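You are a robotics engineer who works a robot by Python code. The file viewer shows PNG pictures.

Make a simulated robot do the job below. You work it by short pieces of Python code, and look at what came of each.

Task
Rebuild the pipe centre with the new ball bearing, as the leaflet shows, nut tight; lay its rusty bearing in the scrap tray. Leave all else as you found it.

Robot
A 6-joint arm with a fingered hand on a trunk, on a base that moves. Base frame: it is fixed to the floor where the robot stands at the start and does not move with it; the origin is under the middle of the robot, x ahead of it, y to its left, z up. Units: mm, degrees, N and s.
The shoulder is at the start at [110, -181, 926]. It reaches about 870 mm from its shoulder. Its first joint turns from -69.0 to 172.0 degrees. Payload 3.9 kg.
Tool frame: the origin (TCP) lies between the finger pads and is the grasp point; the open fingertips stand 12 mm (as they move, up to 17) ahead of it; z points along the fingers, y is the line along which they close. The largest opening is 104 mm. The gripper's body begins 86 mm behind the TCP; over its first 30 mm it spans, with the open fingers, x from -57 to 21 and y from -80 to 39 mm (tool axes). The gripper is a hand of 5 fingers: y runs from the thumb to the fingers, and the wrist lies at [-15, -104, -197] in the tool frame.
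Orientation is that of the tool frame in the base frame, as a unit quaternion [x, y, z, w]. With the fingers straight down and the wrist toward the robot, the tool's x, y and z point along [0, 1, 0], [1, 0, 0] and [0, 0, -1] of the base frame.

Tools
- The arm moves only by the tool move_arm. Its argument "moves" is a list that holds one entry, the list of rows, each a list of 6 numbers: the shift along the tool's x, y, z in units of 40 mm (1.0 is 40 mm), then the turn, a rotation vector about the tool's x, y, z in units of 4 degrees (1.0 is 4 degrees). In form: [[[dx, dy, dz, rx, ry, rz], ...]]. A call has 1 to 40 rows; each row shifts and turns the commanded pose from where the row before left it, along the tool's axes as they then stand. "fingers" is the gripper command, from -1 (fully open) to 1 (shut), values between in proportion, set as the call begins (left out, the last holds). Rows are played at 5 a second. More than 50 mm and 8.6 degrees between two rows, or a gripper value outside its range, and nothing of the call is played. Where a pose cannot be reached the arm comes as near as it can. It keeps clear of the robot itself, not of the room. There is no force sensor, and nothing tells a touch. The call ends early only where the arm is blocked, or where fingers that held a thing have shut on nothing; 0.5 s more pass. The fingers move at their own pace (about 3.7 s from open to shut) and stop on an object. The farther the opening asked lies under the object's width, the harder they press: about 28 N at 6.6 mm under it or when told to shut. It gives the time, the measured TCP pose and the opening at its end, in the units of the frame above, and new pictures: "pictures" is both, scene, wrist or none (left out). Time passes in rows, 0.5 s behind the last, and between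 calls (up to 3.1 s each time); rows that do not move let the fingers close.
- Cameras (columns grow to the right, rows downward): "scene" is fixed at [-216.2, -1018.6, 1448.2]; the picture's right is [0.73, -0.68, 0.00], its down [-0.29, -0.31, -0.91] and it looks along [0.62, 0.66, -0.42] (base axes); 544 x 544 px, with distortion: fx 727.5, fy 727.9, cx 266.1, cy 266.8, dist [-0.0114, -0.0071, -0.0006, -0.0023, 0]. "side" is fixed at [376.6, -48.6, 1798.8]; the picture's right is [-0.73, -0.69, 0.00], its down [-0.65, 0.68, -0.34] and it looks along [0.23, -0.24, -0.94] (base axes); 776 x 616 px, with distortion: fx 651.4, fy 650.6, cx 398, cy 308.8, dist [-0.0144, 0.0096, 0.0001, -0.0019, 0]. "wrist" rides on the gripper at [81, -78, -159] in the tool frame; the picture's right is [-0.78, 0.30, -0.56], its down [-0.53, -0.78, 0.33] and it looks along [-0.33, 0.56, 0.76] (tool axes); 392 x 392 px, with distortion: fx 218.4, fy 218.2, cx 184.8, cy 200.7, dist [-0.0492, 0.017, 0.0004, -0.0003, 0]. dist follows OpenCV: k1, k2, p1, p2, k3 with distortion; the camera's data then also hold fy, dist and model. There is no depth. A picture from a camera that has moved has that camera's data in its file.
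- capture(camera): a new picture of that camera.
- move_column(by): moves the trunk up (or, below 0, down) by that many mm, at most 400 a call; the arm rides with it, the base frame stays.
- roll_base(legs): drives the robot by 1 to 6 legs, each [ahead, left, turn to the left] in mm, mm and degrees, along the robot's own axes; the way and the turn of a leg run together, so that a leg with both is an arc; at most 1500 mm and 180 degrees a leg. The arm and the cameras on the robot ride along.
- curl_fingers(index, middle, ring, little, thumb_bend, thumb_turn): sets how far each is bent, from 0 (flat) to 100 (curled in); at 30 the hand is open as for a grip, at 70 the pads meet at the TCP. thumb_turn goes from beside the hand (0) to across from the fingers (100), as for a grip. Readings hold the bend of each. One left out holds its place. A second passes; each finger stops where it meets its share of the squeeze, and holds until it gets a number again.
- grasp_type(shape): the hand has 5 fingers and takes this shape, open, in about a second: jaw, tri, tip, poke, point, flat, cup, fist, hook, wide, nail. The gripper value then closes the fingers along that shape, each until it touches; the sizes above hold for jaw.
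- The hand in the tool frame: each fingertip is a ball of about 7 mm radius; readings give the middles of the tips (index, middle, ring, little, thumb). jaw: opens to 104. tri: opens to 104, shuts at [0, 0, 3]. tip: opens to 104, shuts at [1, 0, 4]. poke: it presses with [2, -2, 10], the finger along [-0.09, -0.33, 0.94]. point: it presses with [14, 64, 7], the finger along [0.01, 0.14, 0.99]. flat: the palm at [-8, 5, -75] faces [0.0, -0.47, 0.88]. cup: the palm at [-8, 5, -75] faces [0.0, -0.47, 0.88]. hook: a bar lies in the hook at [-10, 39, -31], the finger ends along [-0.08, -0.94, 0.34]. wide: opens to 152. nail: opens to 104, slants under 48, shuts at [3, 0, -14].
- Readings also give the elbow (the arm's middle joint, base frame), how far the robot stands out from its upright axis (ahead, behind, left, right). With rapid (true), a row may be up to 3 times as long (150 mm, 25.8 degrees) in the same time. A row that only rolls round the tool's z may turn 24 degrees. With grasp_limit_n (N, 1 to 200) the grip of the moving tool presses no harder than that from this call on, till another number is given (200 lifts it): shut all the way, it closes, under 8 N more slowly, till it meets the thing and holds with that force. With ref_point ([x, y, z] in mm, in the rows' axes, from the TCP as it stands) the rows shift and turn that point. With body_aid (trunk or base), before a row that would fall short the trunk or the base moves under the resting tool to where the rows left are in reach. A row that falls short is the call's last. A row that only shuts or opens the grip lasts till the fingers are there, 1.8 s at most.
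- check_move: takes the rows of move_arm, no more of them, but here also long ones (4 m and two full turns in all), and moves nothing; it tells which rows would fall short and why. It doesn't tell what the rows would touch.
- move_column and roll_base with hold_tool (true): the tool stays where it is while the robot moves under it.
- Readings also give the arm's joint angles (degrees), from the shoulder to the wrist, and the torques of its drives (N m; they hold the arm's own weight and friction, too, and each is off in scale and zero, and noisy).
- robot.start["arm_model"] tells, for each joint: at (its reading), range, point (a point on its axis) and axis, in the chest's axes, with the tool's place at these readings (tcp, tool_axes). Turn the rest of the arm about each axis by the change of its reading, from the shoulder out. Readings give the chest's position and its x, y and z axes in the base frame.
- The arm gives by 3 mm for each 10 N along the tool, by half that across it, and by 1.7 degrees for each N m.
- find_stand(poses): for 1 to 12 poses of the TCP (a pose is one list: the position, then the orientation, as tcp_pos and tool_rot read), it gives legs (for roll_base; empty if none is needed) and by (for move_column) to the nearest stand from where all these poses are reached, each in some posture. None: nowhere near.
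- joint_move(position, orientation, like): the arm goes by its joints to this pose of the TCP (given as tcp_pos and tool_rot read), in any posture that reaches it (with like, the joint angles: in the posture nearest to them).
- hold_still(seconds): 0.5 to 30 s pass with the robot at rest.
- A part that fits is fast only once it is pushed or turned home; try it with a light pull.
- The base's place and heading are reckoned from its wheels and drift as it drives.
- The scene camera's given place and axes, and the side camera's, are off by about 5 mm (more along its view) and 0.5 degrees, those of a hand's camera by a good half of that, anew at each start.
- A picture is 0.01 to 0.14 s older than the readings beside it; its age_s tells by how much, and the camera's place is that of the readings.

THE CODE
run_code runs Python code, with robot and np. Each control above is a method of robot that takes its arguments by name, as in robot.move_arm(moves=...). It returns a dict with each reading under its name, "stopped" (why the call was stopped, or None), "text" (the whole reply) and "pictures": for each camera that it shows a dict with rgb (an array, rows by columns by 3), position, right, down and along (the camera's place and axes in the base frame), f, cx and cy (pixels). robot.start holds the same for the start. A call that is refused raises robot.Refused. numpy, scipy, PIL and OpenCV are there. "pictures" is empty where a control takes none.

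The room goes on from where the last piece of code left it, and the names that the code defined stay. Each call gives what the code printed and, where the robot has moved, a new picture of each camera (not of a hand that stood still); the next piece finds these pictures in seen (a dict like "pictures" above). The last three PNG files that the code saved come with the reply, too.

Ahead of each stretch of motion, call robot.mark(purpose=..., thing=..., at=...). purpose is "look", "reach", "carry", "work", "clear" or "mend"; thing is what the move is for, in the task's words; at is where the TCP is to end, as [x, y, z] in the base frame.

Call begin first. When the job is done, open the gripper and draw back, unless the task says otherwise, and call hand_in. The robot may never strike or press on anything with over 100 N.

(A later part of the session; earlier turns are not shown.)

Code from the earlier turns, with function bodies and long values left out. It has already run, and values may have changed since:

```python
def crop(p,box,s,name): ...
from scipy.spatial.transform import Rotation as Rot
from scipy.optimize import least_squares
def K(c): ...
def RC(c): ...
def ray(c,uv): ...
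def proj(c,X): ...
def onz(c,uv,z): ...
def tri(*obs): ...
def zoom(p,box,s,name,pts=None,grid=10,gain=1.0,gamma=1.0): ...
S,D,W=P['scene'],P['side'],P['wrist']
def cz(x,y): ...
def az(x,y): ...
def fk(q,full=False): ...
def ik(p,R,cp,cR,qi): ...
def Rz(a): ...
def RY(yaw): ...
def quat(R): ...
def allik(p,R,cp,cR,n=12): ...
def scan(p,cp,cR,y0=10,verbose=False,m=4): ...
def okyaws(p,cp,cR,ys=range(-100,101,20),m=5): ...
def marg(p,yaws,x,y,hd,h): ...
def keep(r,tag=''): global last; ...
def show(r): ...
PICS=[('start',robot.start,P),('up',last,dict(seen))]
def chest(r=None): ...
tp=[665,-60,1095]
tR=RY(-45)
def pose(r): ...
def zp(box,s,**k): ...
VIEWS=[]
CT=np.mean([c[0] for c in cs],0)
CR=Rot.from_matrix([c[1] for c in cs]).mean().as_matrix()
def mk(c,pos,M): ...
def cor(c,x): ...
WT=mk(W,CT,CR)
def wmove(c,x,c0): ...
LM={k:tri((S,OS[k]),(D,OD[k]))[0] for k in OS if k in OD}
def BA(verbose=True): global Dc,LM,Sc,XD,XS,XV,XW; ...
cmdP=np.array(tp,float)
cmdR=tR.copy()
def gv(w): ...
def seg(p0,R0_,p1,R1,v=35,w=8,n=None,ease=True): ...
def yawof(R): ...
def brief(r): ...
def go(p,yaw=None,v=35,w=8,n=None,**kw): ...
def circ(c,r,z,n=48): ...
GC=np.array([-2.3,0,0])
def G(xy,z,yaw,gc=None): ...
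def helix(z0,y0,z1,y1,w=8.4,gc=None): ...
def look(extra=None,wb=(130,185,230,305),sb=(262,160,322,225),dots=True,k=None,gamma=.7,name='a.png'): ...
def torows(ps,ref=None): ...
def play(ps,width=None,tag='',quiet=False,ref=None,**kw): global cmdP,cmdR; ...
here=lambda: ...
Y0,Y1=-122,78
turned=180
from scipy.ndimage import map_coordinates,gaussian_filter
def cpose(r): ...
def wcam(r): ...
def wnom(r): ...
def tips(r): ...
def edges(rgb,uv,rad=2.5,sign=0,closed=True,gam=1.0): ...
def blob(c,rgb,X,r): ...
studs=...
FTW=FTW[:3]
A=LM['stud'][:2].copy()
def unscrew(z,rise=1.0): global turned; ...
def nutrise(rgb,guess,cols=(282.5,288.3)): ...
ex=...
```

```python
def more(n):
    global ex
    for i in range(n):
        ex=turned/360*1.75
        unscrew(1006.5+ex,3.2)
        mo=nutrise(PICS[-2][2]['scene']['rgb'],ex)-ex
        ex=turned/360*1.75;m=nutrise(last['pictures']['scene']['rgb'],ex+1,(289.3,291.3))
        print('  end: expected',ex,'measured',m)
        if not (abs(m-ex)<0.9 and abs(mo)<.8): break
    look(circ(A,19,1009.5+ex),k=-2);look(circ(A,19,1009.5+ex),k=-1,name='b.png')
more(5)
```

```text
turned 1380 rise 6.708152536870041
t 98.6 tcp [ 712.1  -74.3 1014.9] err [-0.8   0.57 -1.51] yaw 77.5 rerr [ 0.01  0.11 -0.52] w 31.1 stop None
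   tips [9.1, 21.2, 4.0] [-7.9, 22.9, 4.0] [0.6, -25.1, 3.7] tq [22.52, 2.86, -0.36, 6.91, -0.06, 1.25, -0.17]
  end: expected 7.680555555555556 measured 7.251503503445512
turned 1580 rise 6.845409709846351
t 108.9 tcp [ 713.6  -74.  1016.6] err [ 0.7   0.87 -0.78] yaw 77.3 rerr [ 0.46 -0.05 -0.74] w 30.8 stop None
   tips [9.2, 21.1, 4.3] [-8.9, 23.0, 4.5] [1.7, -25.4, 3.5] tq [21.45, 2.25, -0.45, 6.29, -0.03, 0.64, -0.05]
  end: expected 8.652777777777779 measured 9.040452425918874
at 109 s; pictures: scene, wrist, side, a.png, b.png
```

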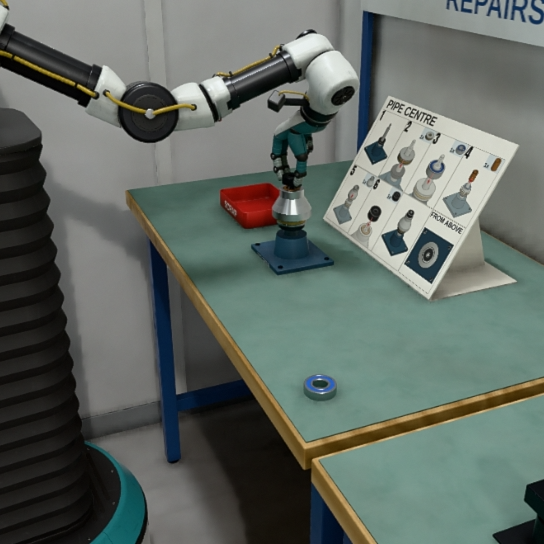

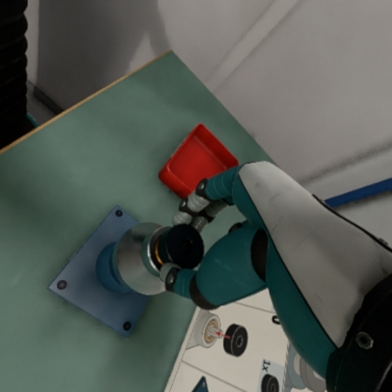

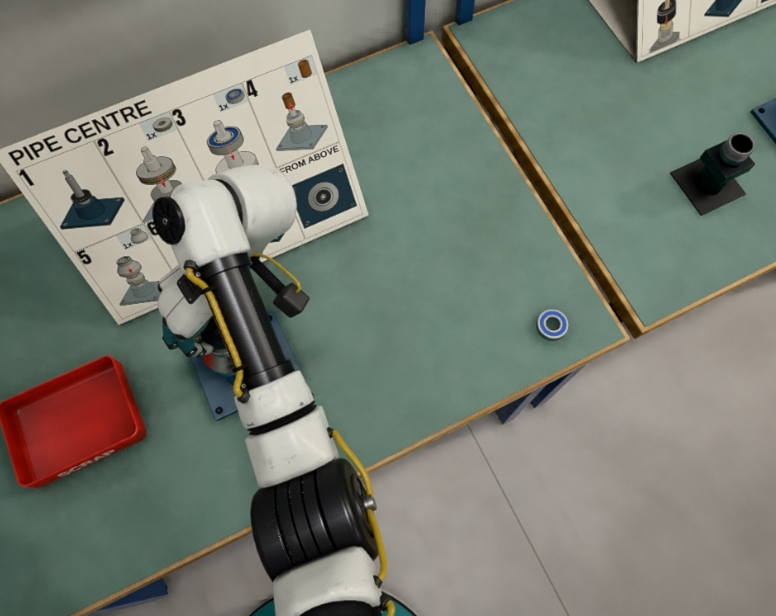

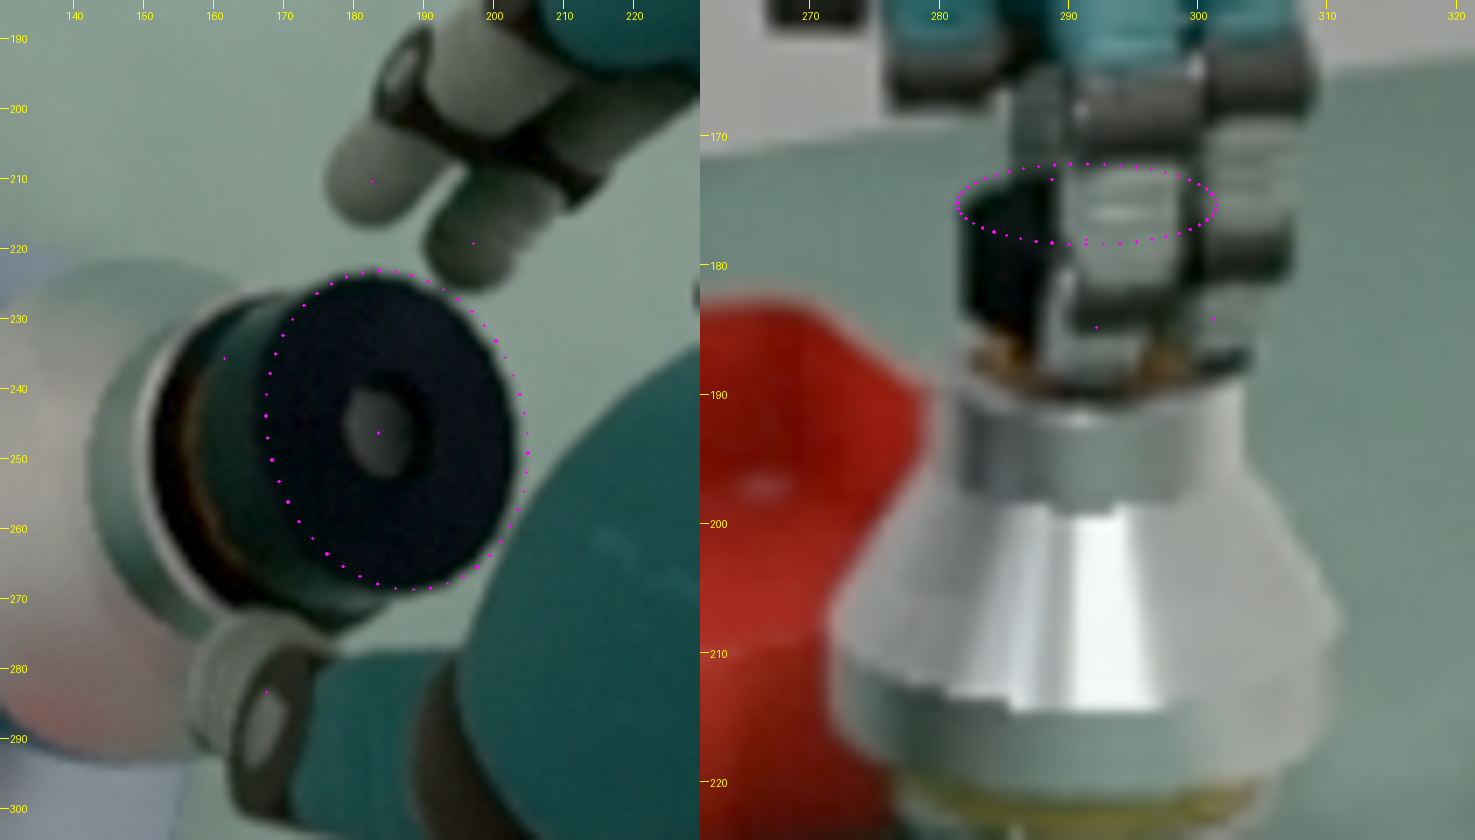

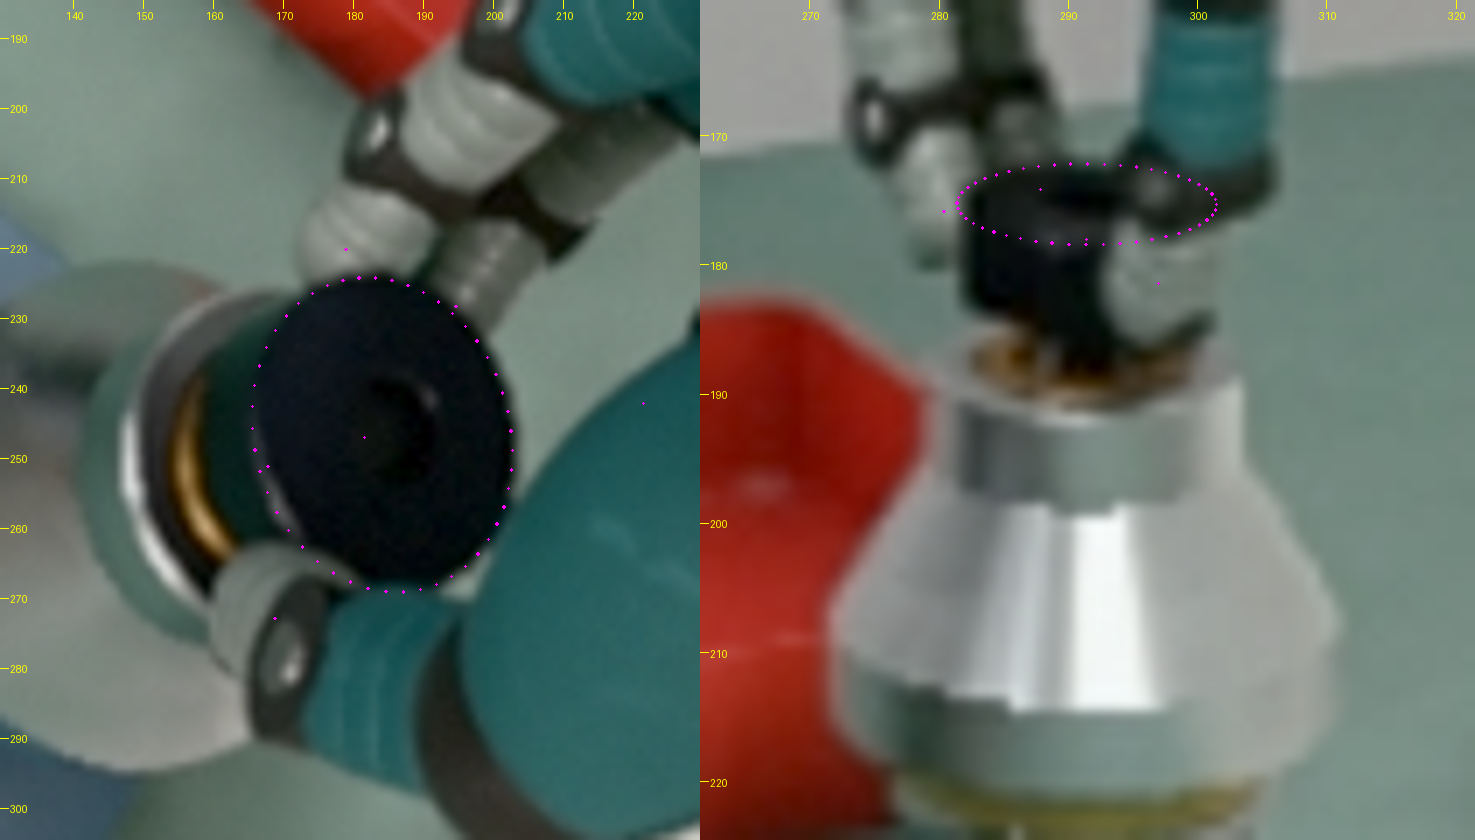

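```python
print(last['joint angles'],cmdP)
robot.mark(purpose='carry',thing='nut of the pipe centre',at=[610,-10,862])
z=cmdP[2]
r=play([G(A,z+2,75),G(A,z+4,71),G(A,z+6,68)],ref=GC,pictures='both',tag='nutlift')
print(nutrise(r['pictures']['scene']['rgb'],15,(289.3,291.3)),r['joint angles'])
look(circ(A,19,1009.5+15.5),k=-1,sb=(262,150,322,215))
```

```text
[53.6, 14.6, 0.0, 55.7, 49.3, -112.5, -86.5] [ 712.9   -74.87 1017.38]
t 110.0 tcp [ 712.3  -74.5 1022.4] err [-0.71 -0.01 -0.98] yaw 67.5 rerr [ 0.25  0.07 -0.49] w 30.4 stop None
   tips [9.2, 21.1, 4.3] [-9.1, 23.5, 4.3] [-1.3, -24.8, 3.2] tq [19.92, 3.45, -0.41, 5.94, -0.03, 0.53, 0.02]
15.40949829225786 [48.9, 16.0, 0.0, 65.4, 51.4, -109.8, -74.5]
at 110 s; pictures: scene, wrist, side, a.png
```

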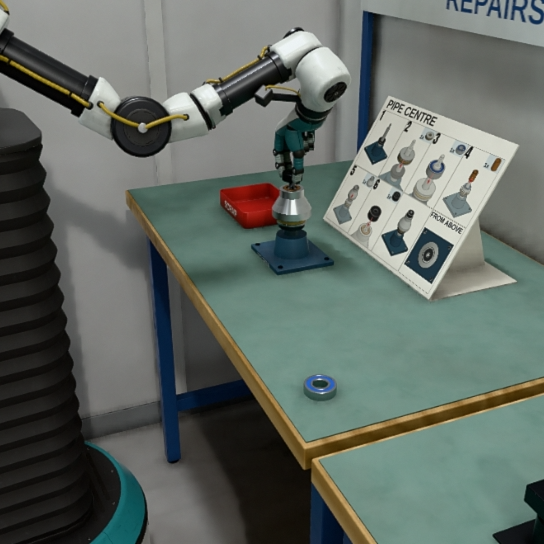

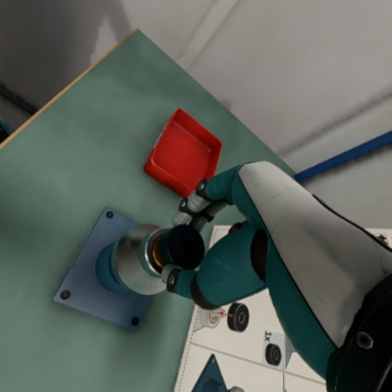

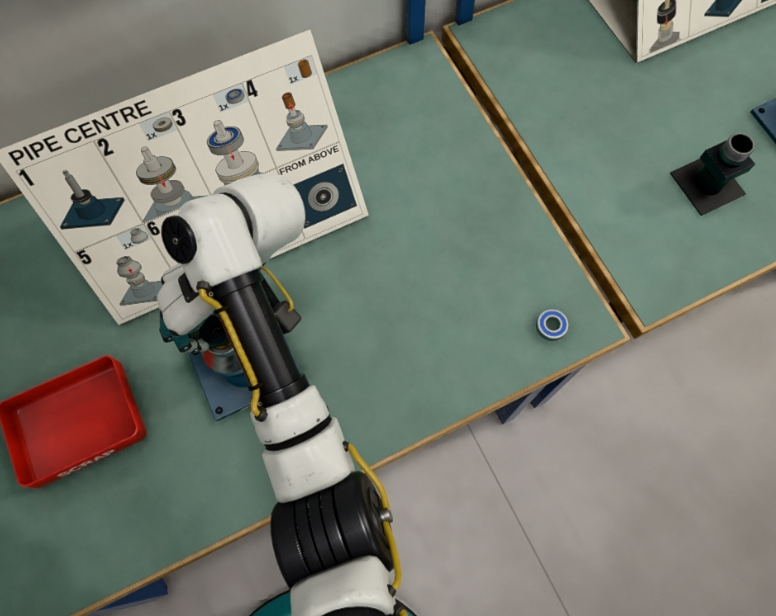

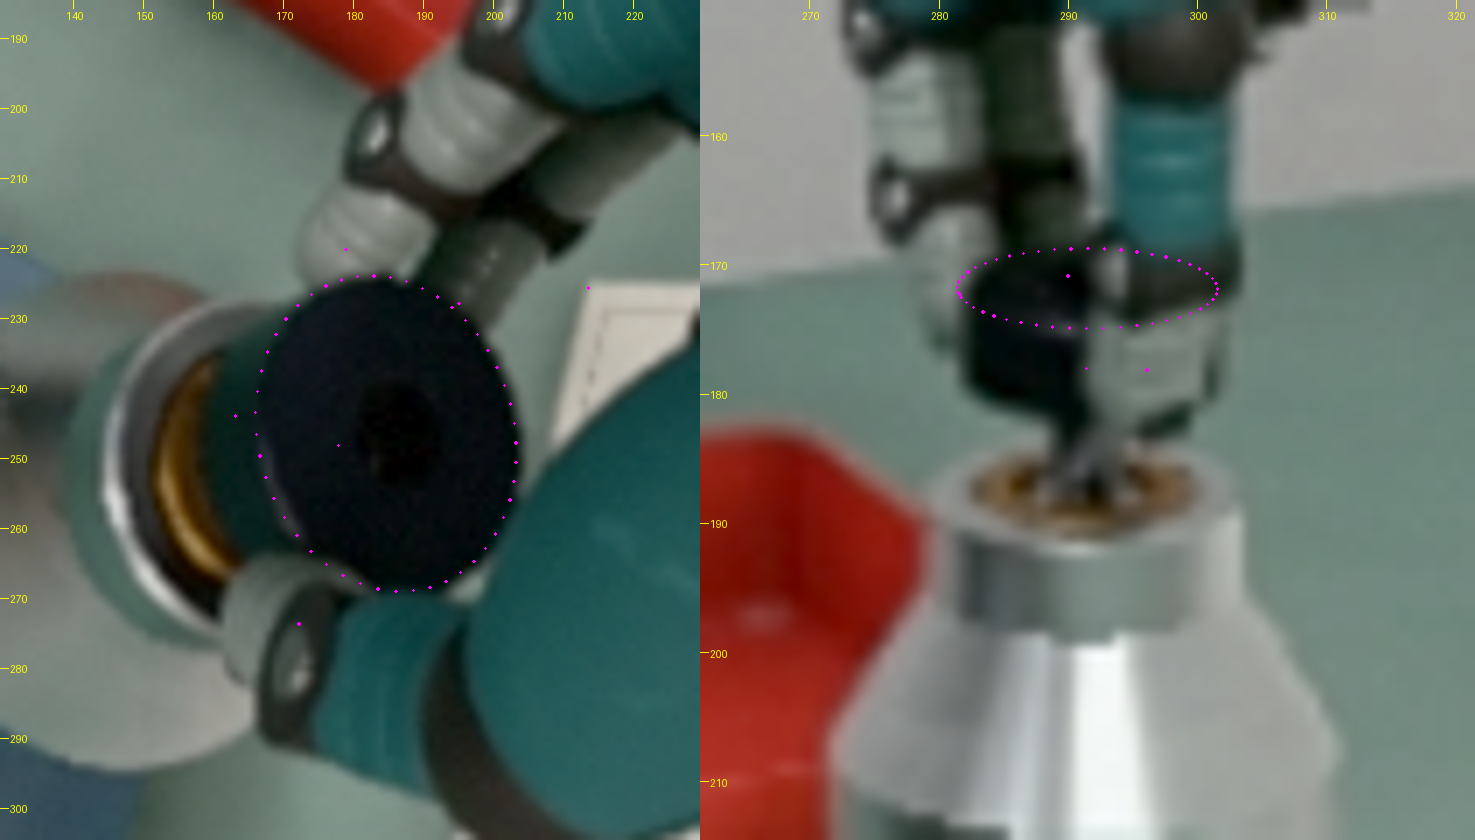

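```python
c2=onz(Dc,az(1033,664),861);c1=onz(Dc,az(328,996),861);c3=onz(Dc,az(786,122),861)
print(c1,c2,c3)
X=[[*c[:2],z] for c in (c1,c2,c3) for z in (861,856,851,846)]
zoom(PICS[1][2]['scene'],(245,235,340,285),16,'a.png',pts=proj(Sc,X),gamma=.8)
B=LM['brg']
zoom(PICS[1][2]['scene'],(295,368,345,408),20,'b.png',pts=proj(Sc,np.r_[circ(B,23.5,863),circ(B,23.5,849),circ(B,10,863)]))
zoom(PICS[1][2]['side'],(528,300,578,348),16,'c.png',pts=proj(Dc,np.r_[circ(B,23.5,863),circ(B,23.5,849),circ(B,10,863)]))
```

```text
[684.29   9.07 861.  ] [ 635.37 -119.46  861.  ] [ 745.2  -161.28  861.  ]
at 110 s; pictures: a.png, b.png, c.png
```

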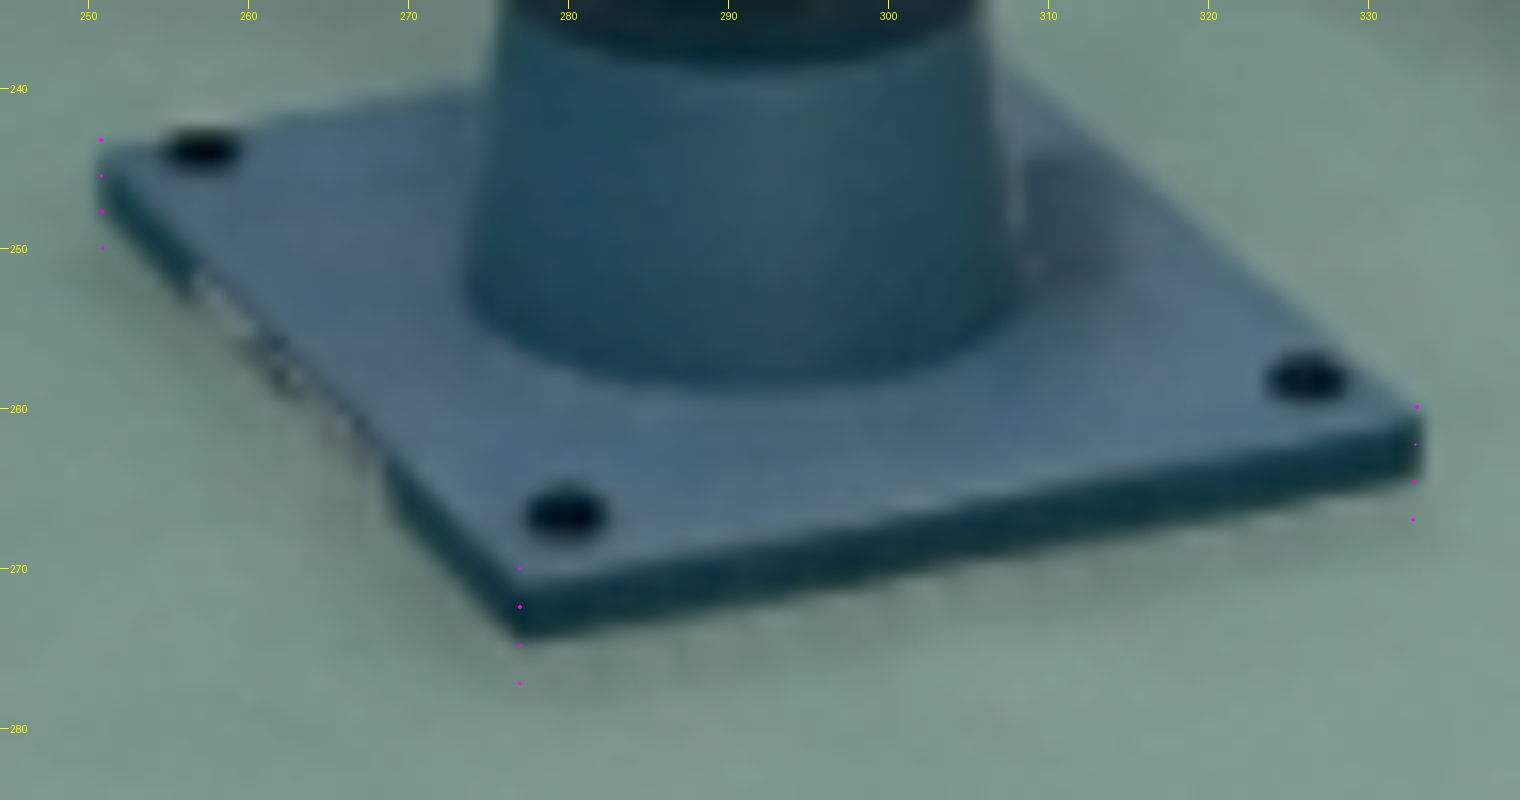

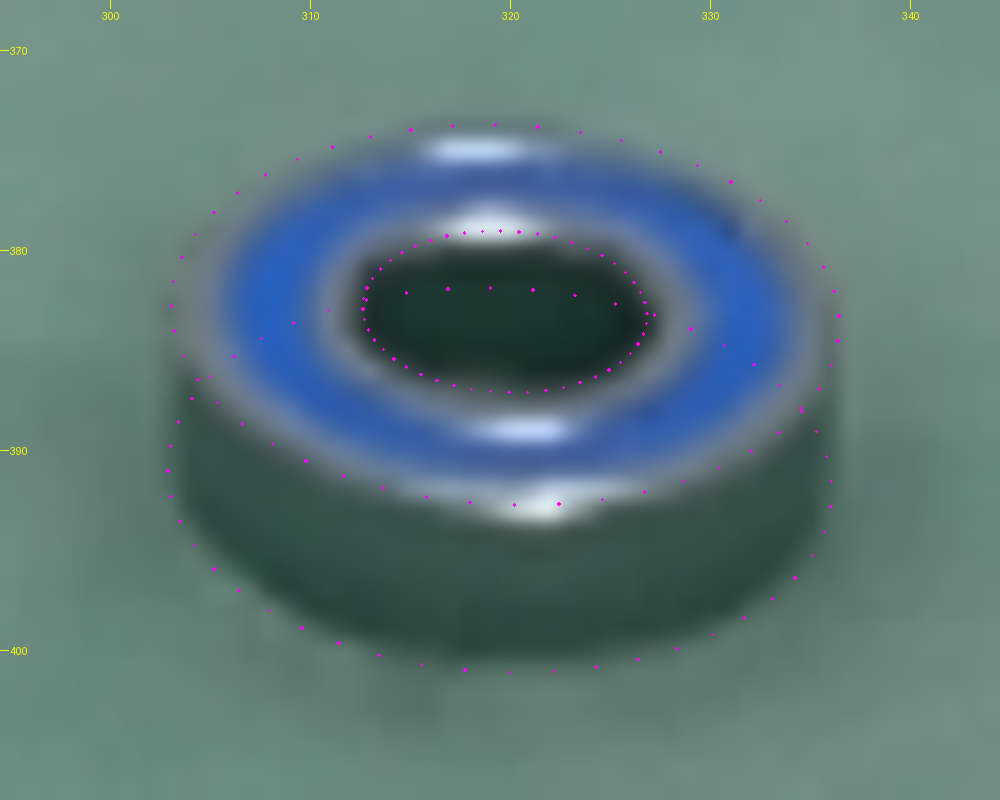

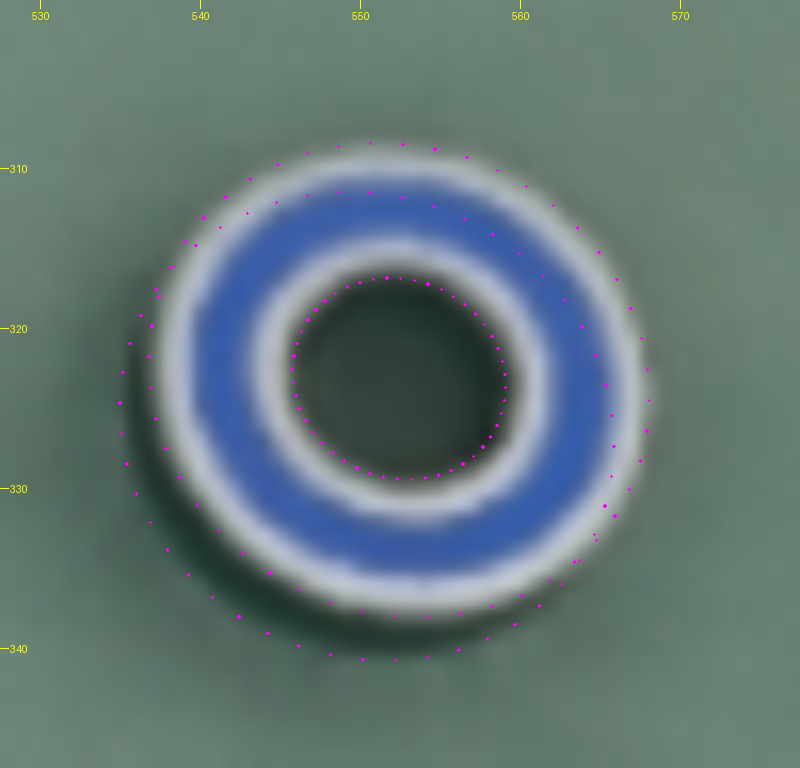

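```python
def path(wps,gc=None,v=38,w=8.3,v0=8,v1=6,acc=9):
    """wps: (x,y,z,yaw,blend) of the grip centre; rounded corners, ramped speed"""
    gc=GC if gc is None else np.array(gc,float)
    Q=[np.r_[cmdP+cmdR@gc,yawof(cmdR)]]+[np.array(a[:4],float) for a in wps];bl=[0]+[a[4] if len(a)>4 else 0 for a in wps]
    pts=[Q[0]]
    for i in range(1,len(Q)):
        if i<len(Q)-1 and bl[i]>0:
            d0=Q[i-1]-Q[i];d1=Q[i+1]-Q[i]
            a=Q[i]+d0*min(bl[i]/np.linalg.norm(d0[:3]),.5);b=Q[i]+d1*min(bl[i]/np.linalg.norm(d1[:3]),.5)
            pts+=list(np.linspace(pts[-1],a,60)[1:])+[(1-t)**2*a+2*t*(1-t)*Q[i]+t*t*b for t in np.linspace(0,1,40)[1:]]
        else: pts+=list(np.linspace(pts[-1],Q[i],100)[1:])
    pts=np.array(pts);d=np.diff(pts,axis=0);ds=np.linalg.norm(d[:,:3],axis=1);s=np.cumsum(ds)-ds/2;L=ds.sum()
    vv=np.minimum.reduce([np.full(len(s),v),np.sqrt(v0**2+2*acc*s*.5),np.sqrt(v1**2+2*acc*(L-s)*.5)])
    T=np.r_[0,np.cumsum(np.maximum(ds/vv,np.abs(d[:,3])/w)+1e-9)];n=int(np.ceil(T[-1]))
    tt=np.linspace(0,T[-1],n+1)[1:];o=np.array([np.interp(tt,T,pts[:,k]) for k in range(4)]).T
    return [G(a[:2],a[2],a[3],gc) for a in o]
def chk(ps):
    cp,cR=chest();q=np.array(last['joint angles']);qs=[];em=0
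    for p,R in ps:
        q,e=ik(p,R,cp,cR,q);qs.append(q);em=max(em,e)
    qs=np.array(qs);print('rows',len(ps),'min',qs.min(0).round(0),'max',qs.max(0).round(0),'err %.1f'%em)
    return em<.5 and qs[:,5].min()>-112 and qs[:,1].min()>-20 and qs[:,3].min()>25 and qs[:,3].max()<140
TZ=851.
NUT=np.array([580.,-25.])
ps=path([(*A,1048,45,14),(*(A+(NUT-A)*.85),1030,32,45),(*NUT,930,30,30),(*NUT,864.3,30)],v1=3)
assert chk(ps)
robot.mark(purpose='carry',thing='nut of the pipe centre',at=[*NUT.tolist(),864.3])
r=play(ps,pictures='both',tag='nutdown')
def sbox(X,h=32): 
    u,v=proj(Sc,X)[0];return (int(u-h),int(v-h),int(u+h),int(v+h))
look(np.r_[circ(NUT,19,866),circ(NUT,19,851)],k=-1,sb=sbox([*NUT,865]))
```

```text
rows 15 min [   1.   17.    0.   71.   44. -107.  -66.] max [ 47.  27.   0. 118.  54. -77. -26.] err 0.0
t 113.9 tcp [578.9 -21.3 862.7] err [ 0.05  1.71 -1.6 ] yaw 29.3 rerr [-0.04  0.16 -0.67] w 31.5 stop None
   tips [9.2, 21.1, 4.3] [-9.6, 23.5, 4.6] [0.5, -25.2, 3.1] tq [9.77, 4.08, -0.44, 6.38, -0.33, 0.7, 0.06]
at 114 s; pictures: scene, wrist, side, a.png
```

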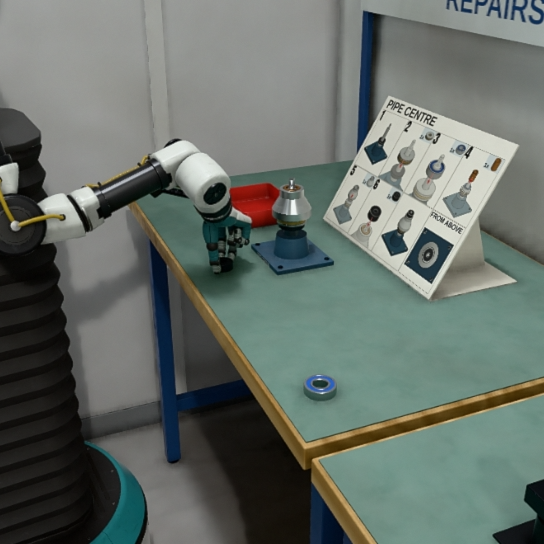

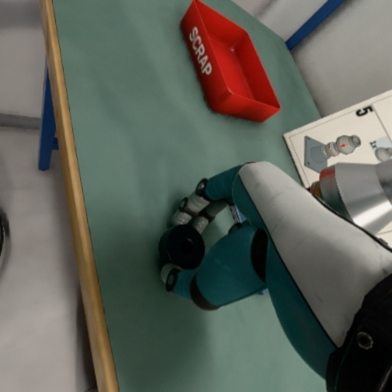

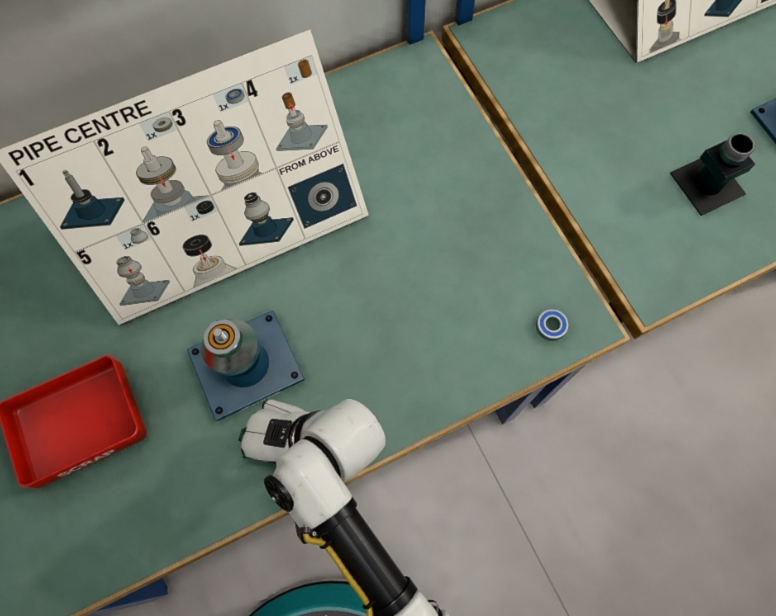

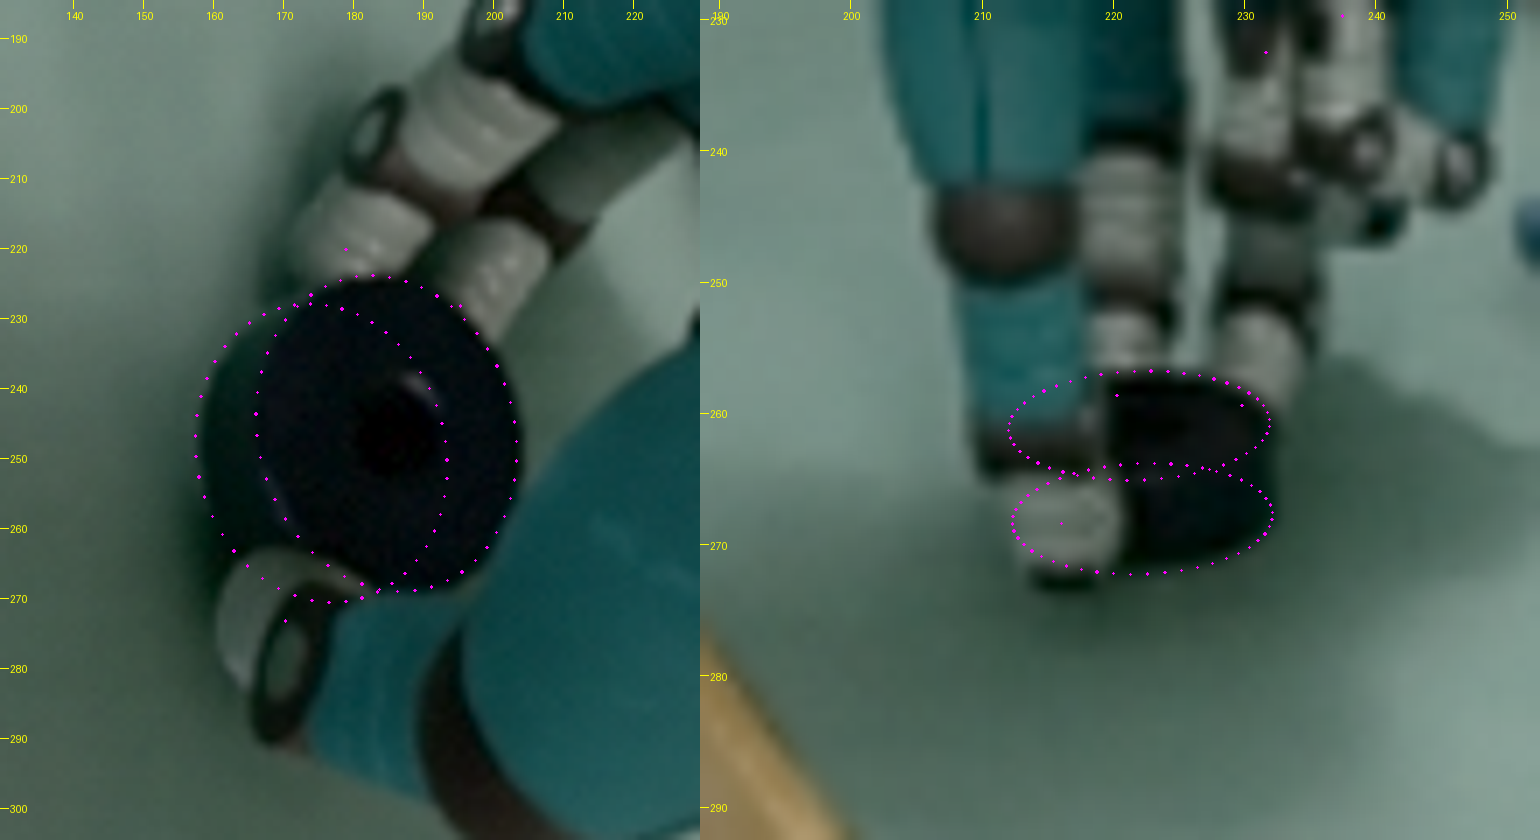

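```python
robot.mark(purpose='clear',thing='nut of the pipe centre',at=[*NUT.tolist(),900])
r=play(here(),width=62,pictures='both',tag='nutrel')
robot.mark(purpose='reach',thing='cone of the pipe centre',at=[*A.tolist(),992])
ps=path([(*NUT,1050,10,70),(*A,1050,-42,25),(*A,1018,-45)],v0=15,v1=10,acc=16)
assert chk(ps)
r=play(ps,pictures='both',tag='conehover')
def drift(k=-1,stud=True,pr=True):
    """true minus commanded tool pose, from the bolts and the stud in the wrist picture"""
    _,r,pp=PICS[k];c=wcam(r);p,R=cpose(r);rgb=pp['wrist']['rgb']
    rr=np.degrees(Rot.from_matrix(pose(r)[1]@R.T).as_rotvec())/2+np.degrees(Rot.from_matrix(RC(pp['wrist']).T@CR@R.T).as_rotvec())/2
    x=np.r_[0,0,0,rr]
    for it in range(2):
        c1=wmove(c,x,p);o={}
        for b in ('b1','b2','b3','b4')+(('stud',) if stud else ()):
            u=blob(c1,rgb,LM[b],5. if b!='stud' else 4.6)
            if u: o[b]=u
        f=lambda x:np.r_[(proj(wmove(c,x,p),[LM[b] for b in o])-np.array(list(o.values()))).ravel()/.2,(x[3:]-rr)/.09,x[:3]/2]
        s=least_squares(f,x,loss='soft_l1');x=s.x
    if pr: print('drift',x,list(o),'res',s.fun[:-6]*.2)
    return x,wmove(c,x,p)
drift()
look(np.r_[circ(A,23,994),circ(A,16,994),circ(A,23,979),circ(A,37.5,949),circ(A,37.5,935)],k=-1,wb=(90,185,230,325),sb=(252,150,332,235))
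look(np.r_[circ(NUT,19,866),circ(NUT,19,851)],k=-2,sb=sbox([*NUT,865]),name='b.png')
```

```text
t 115.4 tcp [579.9 -21.3 863. ] err [ 1.05  1.71 -1.3 ] yaw 29.5 rerr [-0.04  0.16 -0.51] w 62.2 stop None
   tips [8.4, 38.4, 3.9] [-8.8, 37.7, 4.7] [0.2, -38.4, 2.8] tq [8.68, 4.62, -0.38, 6.08, -0.29, 0.57, 0.08]
rows 13 min [   2.   -3.    0.   90.  -20. -100.  -36.] max [ 32.  24.   0. 126.  43. -78.  25.] err 0.0
t 118.5 tcp [ 715.8  -72.  1016.9] err [-0.97  1.72 -1.1 ] yaw -45.8 rerr [ 0.04 -0.11 -0.84] w 62.3 stop None
   tips [8.4, 38.4, 3.9] [-8.8, 37.7, 4.7] [0.2, -38.4, 2.8] tq [15.42, -0.04, -0.39, 5.57, -1.02, 0.77, 0.02]
drift [-1.29  0.43 -0.42  0.13 -0.22 -0.79] ['b1', 'b4', 'stud'] res [ 0.06 -0.23 -0.36  0.06  0.08  0.09]
at 118 s; pictures: scene, wrist, side, a.png, b.png
```

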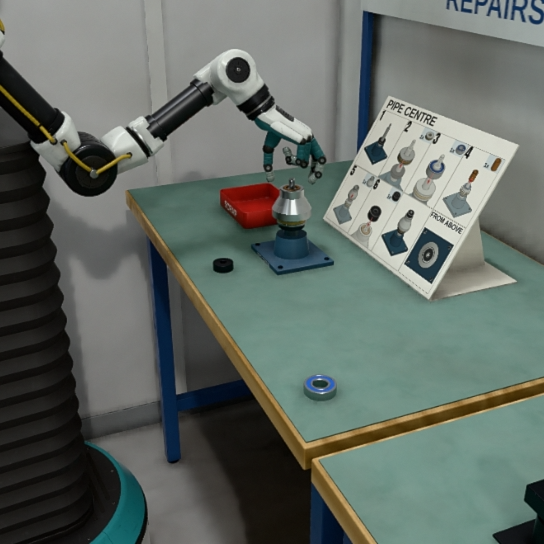

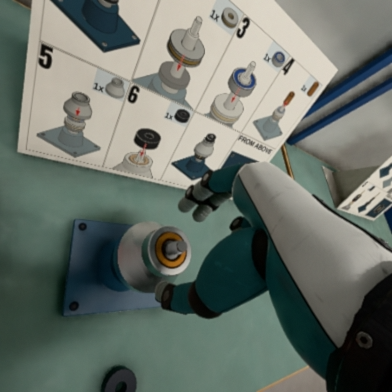

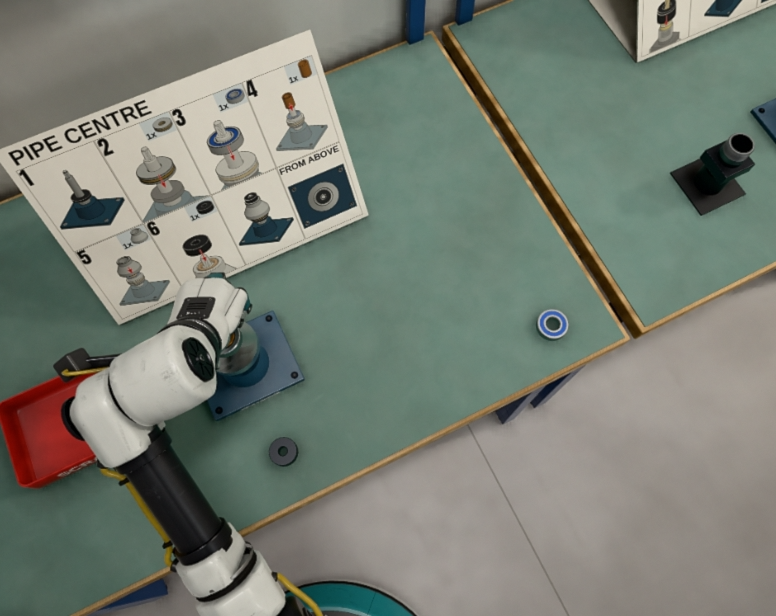

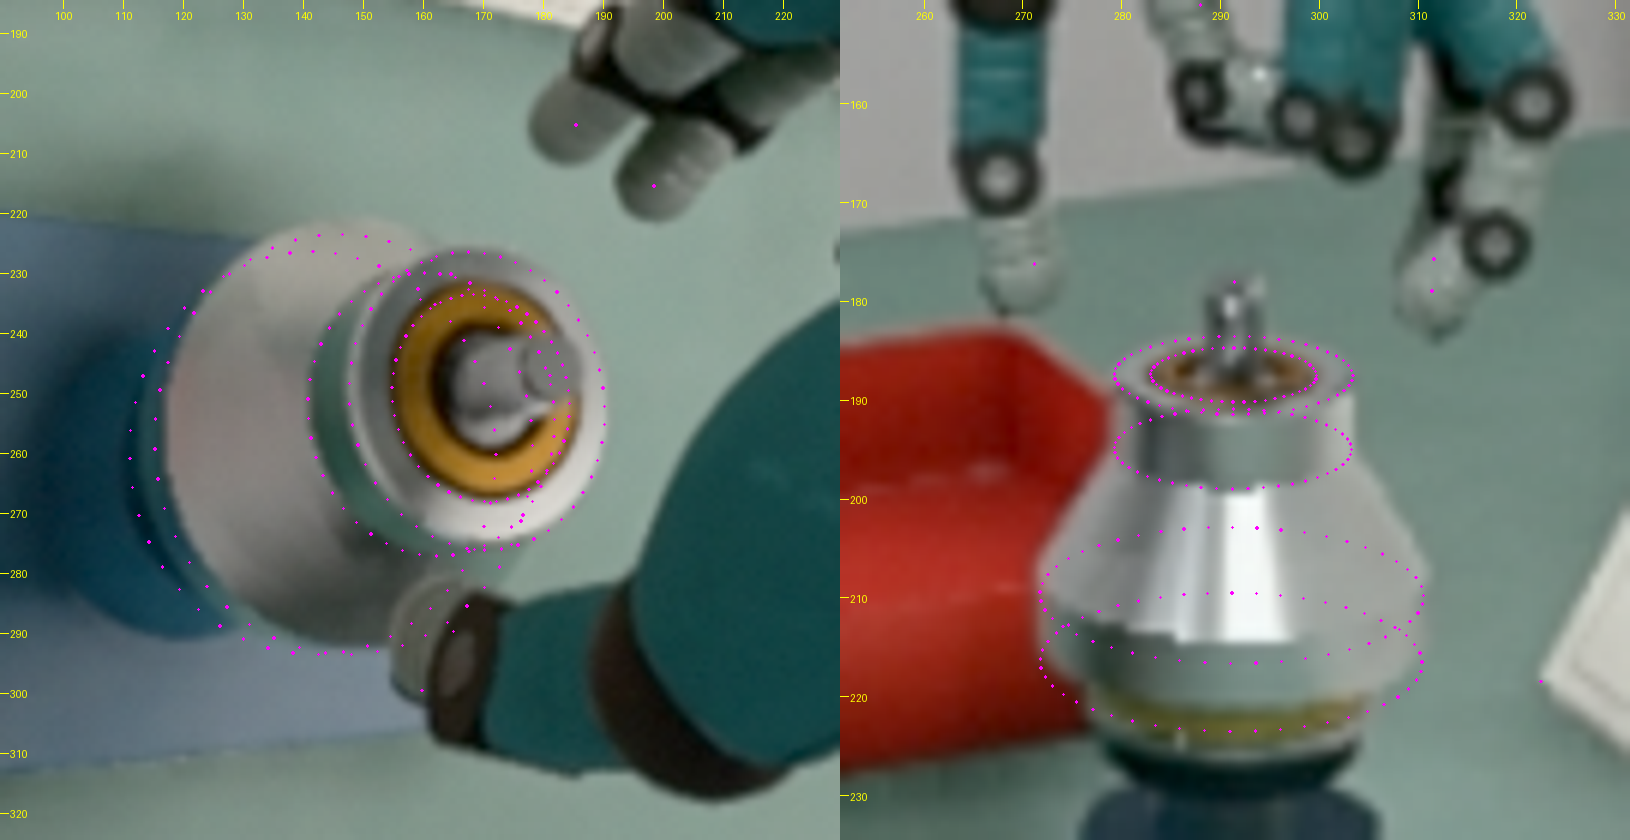

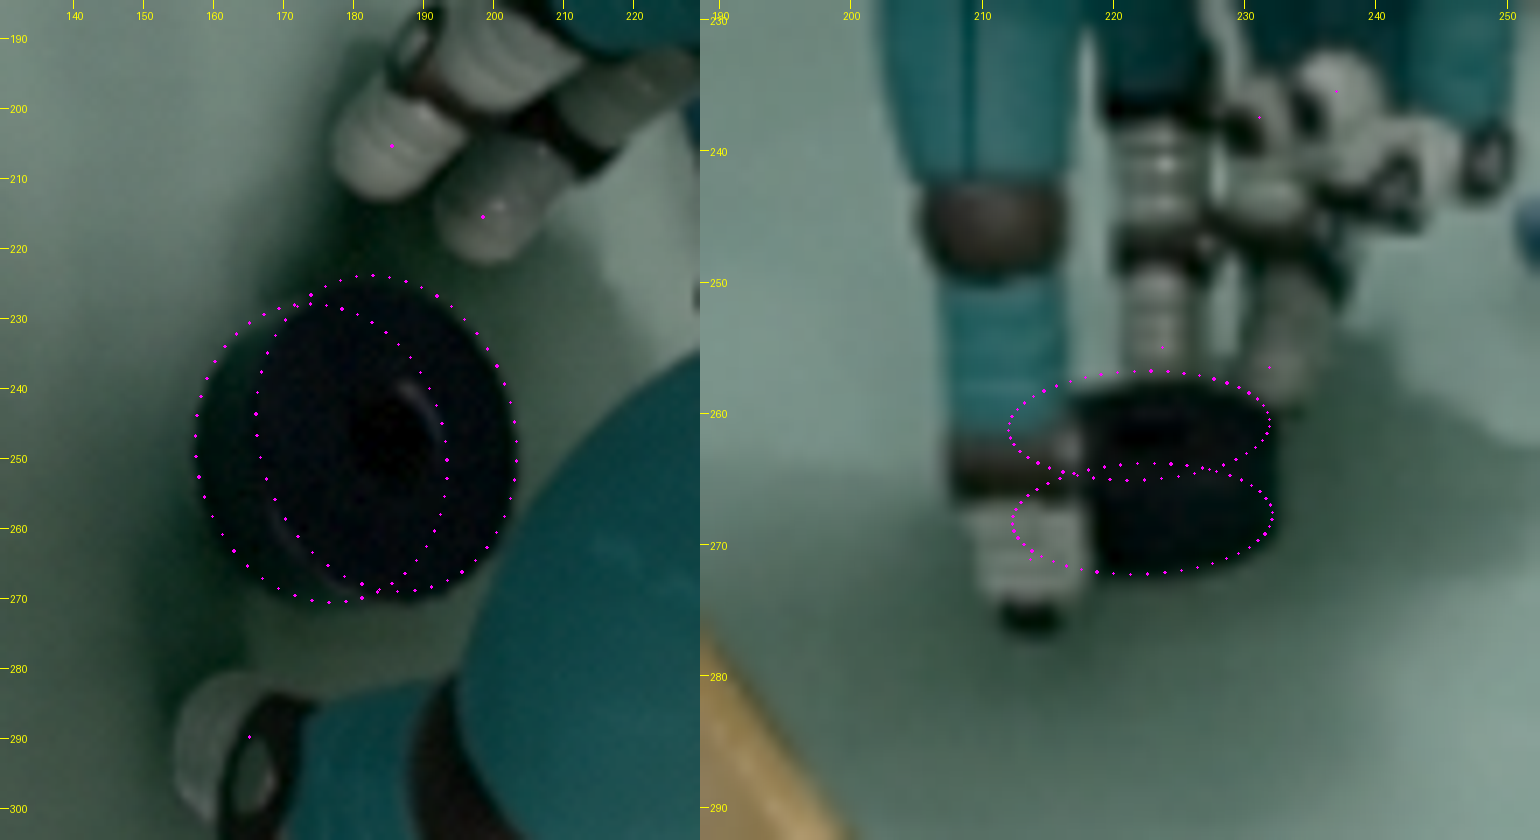

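```python
def torows(ps,ref=None):
    ref=np.zeros(3) if ref is None else np.array(ref,float)
    rows=[];p,R=cmdP+cmdR@ref,cmdR
    for p1,R1 in ps:
        row=np.round(np.r_[R.T@(p1+R1@ref-p)/40,np.degrees(Rot.from_matrix(R.T@R1).as_rotvec())/4],3)+0.
        rows.append([float(a) for a in row]);p=p+R@row[:3]*40;R=R@Rot.from_rotvec(np.radians(row[3:]*4)).as_matrix()
    return rows
def fixcmd(x):
    global cmdP,cmdR
    cmdP=cmdP+np.array(x[:3]);cmdR=Rot.from_rotvec(np.radians(x[3:])).as_matrix()@cmdR
fixcmd([-1.2,.5,-.4,0.05,-0.05,-.7])
GC=np.array([-2.0,0,0])
r=play(path([(*A,992,-45)],v0=8,v1=6),pictures='both',tag='conepre',quiet=True)
r=play(here(),width=22,grasp_limit_n=200,pictures='both',tag='conegrip')
drift(-2);drift()
E=np.r_[circ(A,23,994),circ(A,16,994),circ(A,23,979),circ(A,37.5,953.5),circ(A,37.5,940)]
look(E,k=-1,wb=(90,185,230,325),sb=(252,150,332,235))
```

```text
t 121.0 tcp [718.9 -73.3 990.6] err [ 2.34  0.63 -1.4 ] yaw -45.2 rerr [ 0.26 -0.02 -0.18] w 34.5 stop None
   tips [9.4, 23.8, 2.9] [-10.2, 26.3, 3.1] [-0.3, -27.9, 3.0] tq [16.8, 1.3, -0.51, 6.33, -1.47, 1.03, 0.08]
drift [ 2.   -1.21 -1.99  0.25 -0.05 -0.19] ['b1', 'b4'] res [ 0.12 -0.05 -0.16  0.04]
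drift [ 1.98 -0.4  -1.9   0.28 -0.02 -0.11] ['b1', 'b2', 'b4'] res [ 0.1  -0.08  0.05  0.   -0.24  0.08]
at 121 s; pictures: scene, wrist, side, a.png
```

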